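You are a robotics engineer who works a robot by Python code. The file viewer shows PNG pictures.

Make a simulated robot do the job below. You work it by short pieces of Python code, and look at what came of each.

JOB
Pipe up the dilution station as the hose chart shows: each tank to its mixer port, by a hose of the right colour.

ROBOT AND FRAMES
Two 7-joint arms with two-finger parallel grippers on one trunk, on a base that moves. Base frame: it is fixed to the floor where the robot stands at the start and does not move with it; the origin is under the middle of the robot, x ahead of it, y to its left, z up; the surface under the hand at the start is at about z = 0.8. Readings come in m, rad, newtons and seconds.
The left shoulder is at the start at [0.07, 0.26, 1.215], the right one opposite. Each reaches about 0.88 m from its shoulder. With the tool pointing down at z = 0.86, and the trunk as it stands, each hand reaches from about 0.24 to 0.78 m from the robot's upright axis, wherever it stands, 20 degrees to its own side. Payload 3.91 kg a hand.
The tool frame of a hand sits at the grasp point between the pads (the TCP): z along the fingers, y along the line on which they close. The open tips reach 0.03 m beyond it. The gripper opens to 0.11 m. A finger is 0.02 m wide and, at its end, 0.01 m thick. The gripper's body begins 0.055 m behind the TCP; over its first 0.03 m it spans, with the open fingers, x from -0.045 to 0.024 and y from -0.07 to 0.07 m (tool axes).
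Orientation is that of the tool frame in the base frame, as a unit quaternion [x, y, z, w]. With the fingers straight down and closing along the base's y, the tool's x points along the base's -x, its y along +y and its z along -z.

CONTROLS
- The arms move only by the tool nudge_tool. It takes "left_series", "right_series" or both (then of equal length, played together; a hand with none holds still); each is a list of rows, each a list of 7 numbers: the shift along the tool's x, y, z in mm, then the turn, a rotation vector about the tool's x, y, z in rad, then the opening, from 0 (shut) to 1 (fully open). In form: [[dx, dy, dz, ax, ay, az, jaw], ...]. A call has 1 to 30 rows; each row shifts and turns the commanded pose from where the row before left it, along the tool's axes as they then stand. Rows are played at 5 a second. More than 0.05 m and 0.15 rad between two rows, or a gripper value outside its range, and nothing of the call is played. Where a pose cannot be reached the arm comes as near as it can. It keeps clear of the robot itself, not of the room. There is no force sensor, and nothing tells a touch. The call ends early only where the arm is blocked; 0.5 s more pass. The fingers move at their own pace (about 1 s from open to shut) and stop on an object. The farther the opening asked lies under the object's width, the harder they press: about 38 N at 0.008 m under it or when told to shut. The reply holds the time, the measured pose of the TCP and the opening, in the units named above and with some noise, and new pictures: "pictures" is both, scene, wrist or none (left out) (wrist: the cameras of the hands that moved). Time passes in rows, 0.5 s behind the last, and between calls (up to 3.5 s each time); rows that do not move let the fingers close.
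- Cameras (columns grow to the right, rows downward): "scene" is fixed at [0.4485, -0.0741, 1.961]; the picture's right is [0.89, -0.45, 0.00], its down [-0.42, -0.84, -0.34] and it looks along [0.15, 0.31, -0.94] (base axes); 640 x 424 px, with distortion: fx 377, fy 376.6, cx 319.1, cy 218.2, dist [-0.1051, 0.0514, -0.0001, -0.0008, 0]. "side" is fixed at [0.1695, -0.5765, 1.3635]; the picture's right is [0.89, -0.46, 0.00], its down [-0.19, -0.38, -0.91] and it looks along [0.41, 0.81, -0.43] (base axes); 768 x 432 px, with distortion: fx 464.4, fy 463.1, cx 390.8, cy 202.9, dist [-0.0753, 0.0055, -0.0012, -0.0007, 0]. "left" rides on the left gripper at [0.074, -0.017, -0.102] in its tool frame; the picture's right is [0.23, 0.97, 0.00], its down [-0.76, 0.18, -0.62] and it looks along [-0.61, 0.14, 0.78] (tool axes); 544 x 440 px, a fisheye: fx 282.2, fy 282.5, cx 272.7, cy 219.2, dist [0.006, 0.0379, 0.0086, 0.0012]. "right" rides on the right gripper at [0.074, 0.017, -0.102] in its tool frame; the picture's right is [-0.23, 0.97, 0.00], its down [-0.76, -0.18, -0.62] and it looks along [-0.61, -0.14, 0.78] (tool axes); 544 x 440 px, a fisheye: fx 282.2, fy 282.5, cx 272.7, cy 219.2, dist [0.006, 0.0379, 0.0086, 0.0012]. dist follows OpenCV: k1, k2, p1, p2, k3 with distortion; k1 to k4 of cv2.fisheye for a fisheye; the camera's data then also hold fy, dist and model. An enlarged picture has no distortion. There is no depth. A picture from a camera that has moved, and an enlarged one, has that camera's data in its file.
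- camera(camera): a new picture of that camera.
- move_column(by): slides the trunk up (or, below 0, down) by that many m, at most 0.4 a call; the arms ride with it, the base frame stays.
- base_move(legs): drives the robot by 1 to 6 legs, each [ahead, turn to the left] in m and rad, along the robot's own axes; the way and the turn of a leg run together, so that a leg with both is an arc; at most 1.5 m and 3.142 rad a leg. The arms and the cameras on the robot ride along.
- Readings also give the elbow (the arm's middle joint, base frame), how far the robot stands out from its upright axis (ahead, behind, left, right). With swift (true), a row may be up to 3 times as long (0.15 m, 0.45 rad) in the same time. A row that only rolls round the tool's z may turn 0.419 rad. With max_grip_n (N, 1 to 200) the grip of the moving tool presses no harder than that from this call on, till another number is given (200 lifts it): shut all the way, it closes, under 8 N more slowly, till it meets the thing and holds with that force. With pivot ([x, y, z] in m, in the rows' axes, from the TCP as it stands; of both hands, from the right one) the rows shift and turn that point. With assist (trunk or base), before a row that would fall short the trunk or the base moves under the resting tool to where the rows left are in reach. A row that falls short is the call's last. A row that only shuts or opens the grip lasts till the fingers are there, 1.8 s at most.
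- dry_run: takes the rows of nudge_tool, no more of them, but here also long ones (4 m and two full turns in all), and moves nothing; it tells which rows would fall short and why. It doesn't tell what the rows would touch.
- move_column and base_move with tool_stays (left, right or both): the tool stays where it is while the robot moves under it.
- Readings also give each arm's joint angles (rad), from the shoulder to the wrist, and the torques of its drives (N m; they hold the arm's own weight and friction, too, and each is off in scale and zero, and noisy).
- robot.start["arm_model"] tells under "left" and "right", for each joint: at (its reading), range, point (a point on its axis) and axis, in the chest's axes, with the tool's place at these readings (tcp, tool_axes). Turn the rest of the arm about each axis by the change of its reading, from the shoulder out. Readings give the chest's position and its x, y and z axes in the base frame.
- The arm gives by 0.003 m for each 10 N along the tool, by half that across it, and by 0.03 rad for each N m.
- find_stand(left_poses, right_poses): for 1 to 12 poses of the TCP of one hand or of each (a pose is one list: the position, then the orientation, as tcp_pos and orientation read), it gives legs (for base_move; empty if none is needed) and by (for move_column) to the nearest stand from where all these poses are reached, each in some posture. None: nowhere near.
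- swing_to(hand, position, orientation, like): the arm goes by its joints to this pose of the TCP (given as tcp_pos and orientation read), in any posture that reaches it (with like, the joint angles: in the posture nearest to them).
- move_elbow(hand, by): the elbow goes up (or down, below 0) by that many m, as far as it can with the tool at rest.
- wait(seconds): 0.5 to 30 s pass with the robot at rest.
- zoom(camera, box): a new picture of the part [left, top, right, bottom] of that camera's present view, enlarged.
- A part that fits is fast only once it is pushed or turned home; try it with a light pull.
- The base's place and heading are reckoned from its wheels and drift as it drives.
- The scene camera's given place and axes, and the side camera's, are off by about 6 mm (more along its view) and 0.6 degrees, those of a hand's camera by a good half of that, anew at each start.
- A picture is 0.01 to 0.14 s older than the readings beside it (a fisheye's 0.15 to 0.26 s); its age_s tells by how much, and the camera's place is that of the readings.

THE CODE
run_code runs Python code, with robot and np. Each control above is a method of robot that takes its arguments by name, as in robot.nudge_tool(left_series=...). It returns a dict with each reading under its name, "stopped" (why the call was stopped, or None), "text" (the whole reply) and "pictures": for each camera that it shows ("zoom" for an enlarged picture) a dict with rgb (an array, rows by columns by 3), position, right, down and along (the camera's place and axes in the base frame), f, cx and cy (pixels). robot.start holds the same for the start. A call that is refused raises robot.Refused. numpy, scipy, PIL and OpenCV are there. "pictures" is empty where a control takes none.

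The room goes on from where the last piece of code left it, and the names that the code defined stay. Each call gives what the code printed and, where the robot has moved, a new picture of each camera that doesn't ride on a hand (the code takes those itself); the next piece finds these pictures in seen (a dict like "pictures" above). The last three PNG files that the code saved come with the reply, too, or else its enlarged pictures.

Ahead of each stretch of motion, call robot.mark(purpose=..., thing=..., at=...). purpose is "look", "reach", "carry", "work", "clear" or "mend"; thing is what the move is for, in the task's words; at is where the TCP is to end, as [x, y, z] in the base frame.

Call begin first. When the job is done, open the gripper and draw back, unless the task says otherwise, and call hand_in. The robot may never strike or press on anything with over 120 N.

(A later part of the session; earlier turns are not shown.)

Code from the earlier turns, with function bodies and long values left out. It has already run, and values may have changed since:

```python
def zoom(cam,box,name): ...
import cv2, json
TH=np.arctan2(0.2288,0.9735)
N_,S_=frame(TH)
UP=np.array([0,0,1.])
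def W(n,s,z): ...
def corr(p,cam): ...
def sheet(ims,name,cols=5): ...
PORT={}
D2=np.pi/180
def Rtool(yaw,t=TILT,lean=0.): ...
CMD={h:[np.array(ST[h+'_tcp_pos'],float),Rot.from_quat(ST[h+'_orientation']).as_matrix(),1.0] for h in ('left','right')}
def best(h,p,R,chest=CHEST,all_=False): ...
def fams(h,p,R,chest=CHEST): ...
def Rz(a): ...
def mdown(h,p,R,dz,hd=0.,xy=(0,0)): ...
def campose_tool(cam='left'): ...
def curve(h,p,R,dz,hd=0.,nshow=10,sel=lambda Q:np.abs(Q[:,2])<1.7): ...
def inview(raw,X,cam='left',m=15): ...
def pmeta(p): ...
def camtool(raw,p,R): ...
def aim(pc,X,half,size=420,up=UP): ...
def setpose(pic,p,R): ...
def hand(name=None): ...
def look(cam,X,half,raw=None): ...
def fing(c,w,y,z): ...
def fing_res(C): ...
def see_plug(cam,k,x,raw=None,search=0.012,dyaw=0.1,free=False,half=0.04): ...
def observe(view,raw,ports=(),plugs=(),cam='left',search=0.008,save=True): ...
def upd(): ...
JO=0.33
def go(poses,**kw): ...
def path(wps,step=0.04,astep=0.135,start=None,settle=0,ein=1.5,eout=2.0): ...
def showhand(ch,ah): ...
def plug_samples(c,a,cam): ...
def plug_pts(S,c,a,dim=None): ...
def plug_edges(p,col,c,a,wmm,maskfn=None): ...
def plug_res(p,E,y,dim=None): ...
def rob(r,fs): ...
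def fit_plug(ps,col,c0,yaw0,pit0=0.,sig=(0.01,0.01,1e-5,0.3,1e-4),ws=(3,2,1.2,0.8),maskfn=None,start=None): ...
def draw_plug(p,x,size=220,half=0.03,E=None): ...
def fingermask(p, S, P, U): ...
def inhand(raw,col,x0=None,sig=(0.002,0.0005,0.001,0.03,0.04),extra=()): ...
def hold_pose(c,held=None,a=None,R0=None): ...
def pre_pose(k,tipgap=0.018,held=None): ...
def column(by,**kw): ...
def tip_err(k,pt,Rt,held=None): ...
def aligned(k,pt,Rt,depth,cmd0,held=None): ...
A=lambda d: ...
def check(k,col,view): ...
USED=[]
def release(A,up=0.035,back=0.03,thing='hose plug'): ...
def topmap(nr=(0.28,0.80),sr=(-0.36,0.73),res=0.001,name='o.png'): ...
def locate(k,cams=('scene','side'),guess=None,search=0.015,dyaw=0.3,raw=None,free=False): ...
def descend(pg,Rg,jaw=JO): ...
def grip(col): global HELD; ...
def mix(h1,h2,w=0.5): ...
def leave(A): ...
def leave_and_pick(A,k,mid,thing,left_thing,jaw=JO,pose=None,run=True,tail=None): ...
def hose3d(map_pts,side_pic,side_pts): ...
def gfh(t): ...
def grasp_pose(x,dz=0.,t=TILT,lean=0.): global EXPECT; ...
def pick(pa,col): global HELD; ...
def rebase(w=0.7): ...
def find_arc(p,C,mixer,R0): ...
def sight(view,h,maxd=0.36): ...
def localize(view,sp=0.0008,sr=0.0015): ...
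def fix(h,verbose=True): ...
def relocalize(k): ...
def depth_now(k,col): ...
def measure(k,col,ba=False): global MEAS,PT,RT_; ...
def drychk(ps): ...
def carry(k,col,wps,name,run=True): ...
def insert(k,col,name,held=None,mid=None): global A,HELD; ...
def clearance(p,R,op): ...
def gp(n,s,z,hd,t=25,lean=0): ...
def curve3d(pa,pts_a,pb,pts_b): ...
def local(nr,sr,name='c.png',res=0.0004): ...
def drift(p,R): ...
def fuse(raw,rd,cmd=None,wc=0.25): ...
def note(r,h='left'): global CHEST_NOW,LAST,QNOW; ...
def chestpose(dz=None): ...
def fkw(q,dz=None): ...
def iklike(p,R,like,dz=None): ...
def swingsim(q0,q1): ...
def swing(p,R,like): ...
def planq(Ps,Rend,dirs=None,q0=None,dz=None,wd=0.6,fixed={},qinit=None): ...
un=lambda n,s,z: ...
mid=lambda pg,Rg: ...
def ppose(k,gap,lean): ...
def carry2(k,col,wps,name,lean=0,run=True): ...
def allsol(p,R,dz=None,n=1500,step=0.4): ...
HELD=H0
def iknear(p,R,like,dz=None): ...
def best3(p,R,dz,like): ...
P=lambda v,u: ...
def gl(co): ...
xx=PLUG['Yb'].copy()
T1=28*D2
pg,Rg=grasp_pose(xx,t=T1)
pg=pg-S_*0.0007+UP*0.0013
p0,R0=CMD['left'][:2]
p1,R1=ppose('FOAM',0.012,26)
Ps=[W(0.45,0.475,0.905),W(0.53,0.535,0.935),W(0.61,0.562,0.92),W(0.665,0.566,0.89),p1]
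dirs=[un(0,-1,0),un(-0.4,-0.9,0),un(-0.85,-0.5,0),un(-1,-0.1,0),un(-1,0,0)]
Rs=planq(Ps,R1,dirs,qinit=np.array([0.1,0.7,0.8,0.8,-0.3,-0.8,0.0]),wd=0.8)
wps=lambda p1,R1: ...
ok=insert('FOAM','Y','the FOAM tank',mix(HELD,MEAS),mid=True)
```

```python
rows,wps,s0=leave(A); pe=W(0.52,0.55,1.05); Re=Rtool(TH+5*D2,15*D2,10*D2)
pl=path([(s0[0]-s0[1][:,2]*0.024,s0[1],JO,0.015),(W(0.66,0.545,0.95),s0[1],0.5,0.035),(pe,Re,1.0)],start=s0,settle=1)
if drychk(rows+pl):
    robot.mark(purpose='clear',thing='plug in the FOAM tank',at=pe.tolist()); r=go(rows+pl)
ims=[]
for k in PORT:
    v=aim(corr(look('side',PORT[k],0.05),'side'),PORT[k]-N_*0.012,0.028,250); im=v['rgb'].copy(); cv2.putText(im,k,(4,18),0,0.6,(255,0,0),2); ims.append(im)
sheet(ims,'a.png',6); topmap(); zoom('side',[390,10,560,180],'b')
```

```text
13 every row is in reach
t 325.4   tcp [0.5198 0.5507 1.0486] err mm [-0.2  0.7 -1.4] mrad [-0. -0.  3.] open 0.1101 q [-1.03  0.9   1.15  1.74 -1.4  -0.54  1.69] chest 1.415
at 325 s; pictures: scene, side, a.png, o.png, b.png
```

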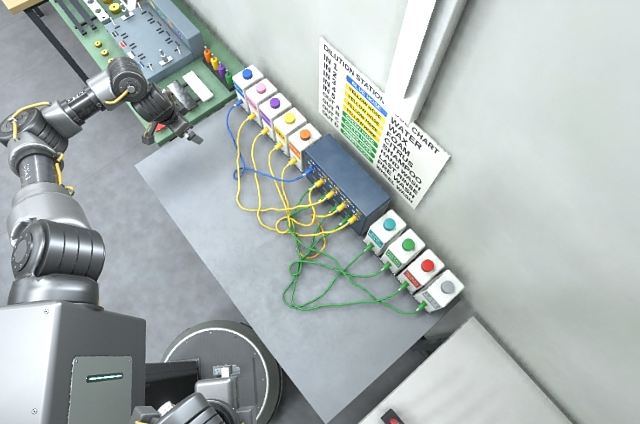

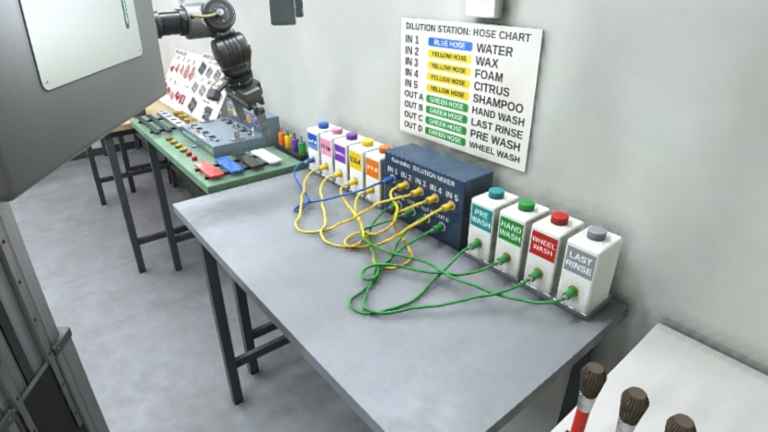

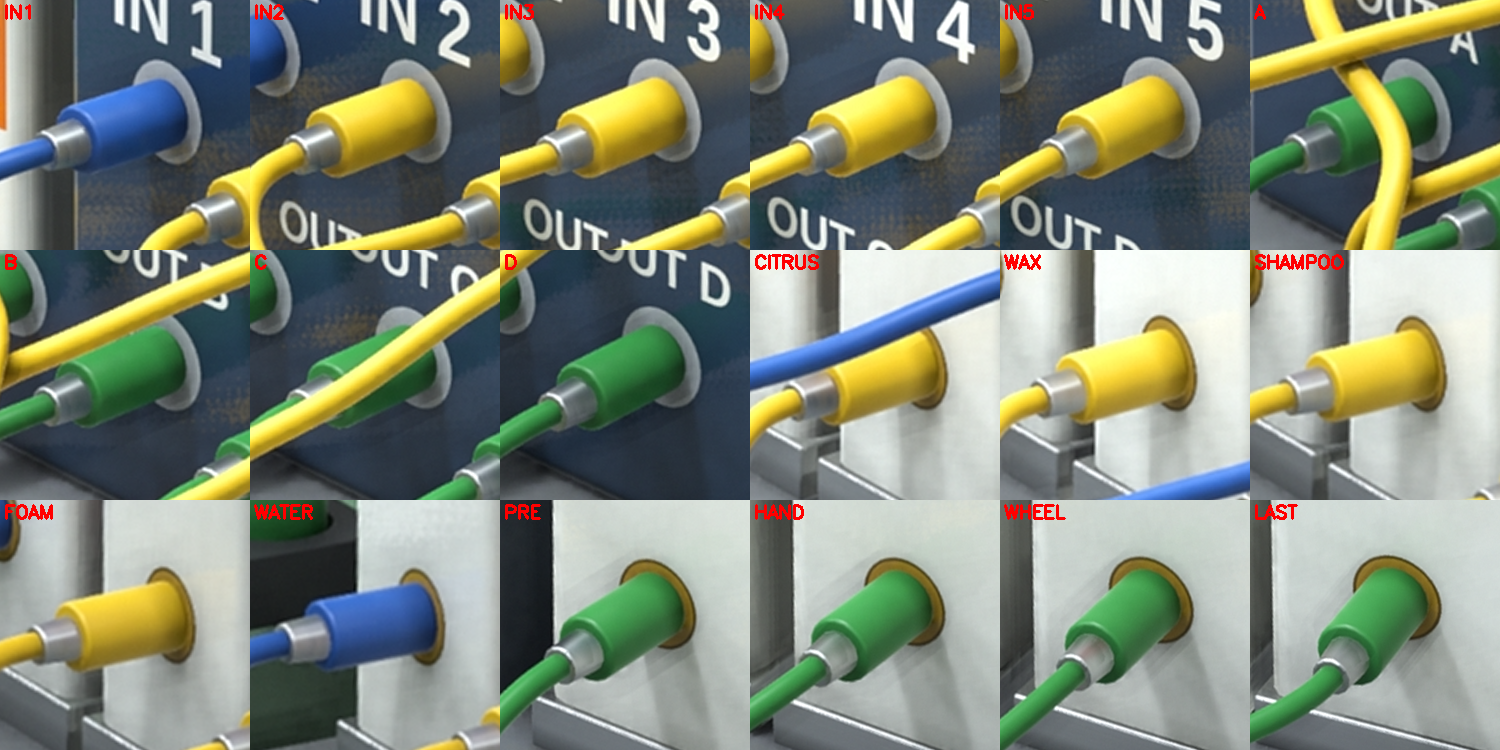

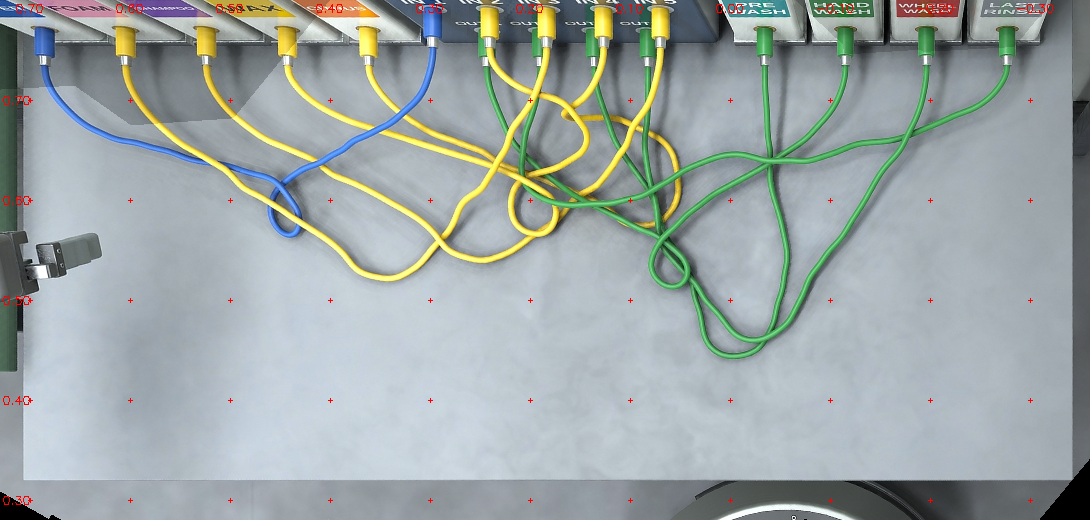

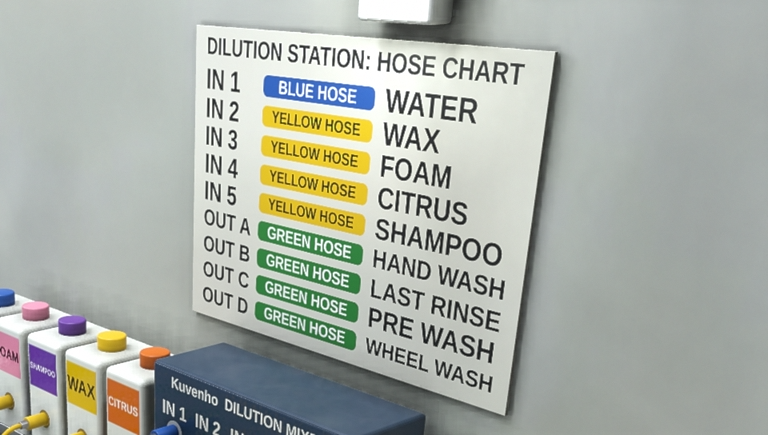

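```python
local((0.48,0.77),(-0.06,0.38),name='a.png',res=0.00033); zoom('side',[330,170,460,280],'b'); zoom('scene',[265,175,365,275],'c')
```

```text
at 325 s; pictures: a.png, b.png, c.png
```

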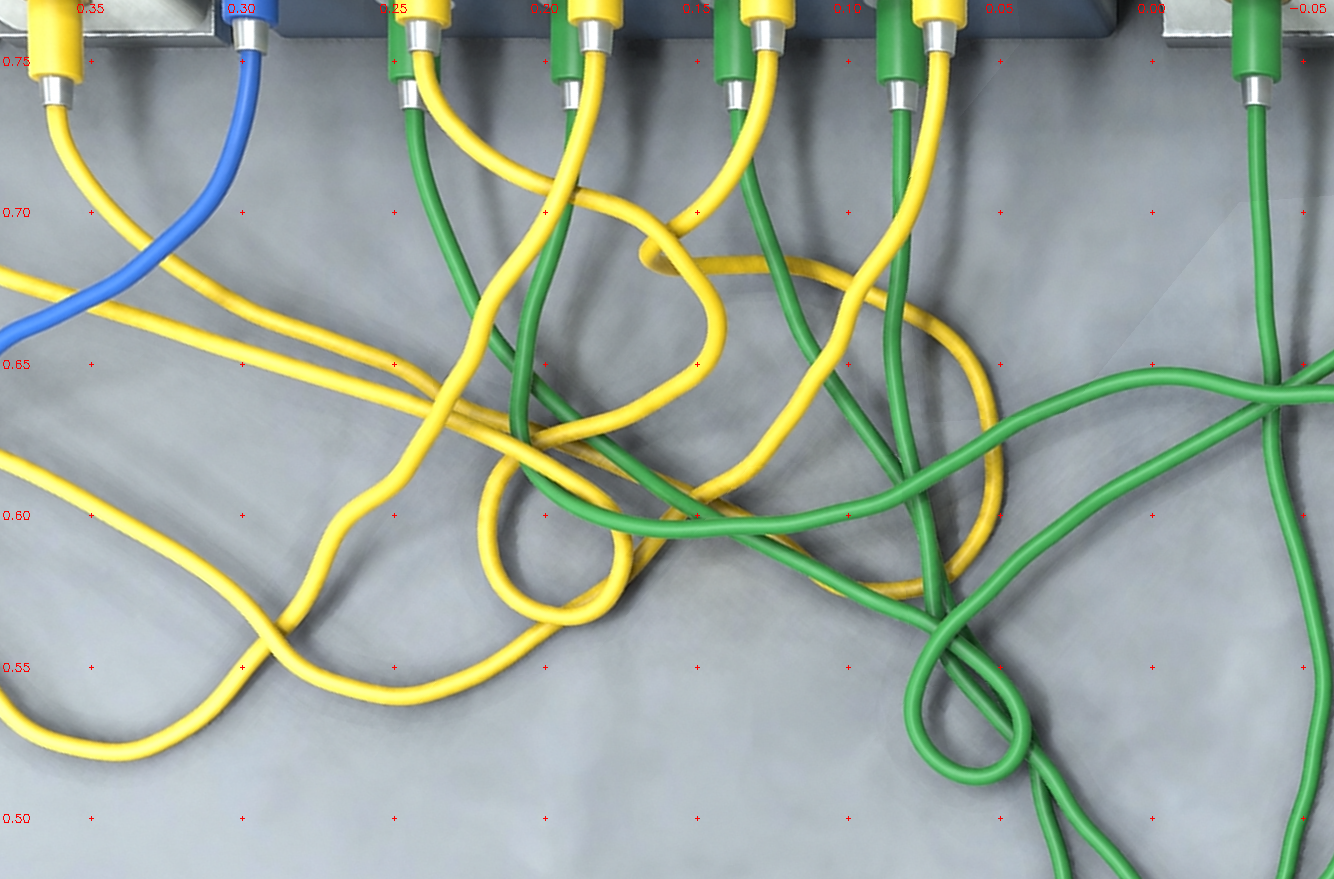

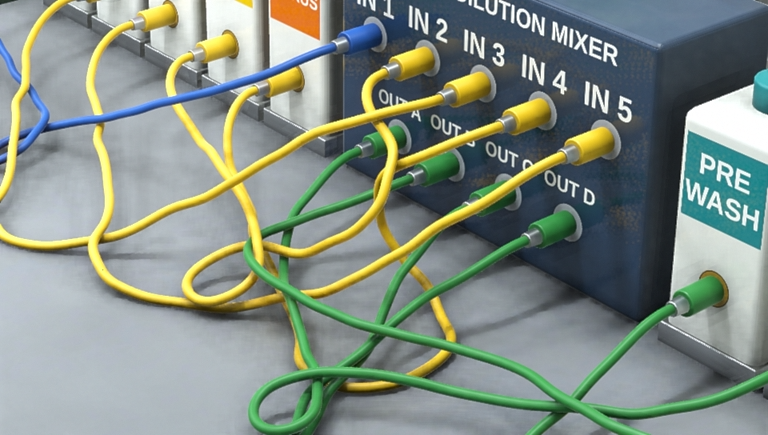

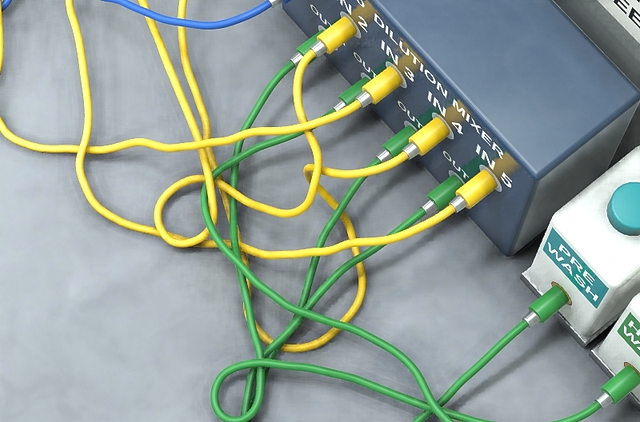

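Request:
hand_in()

```text
Handed in.
```

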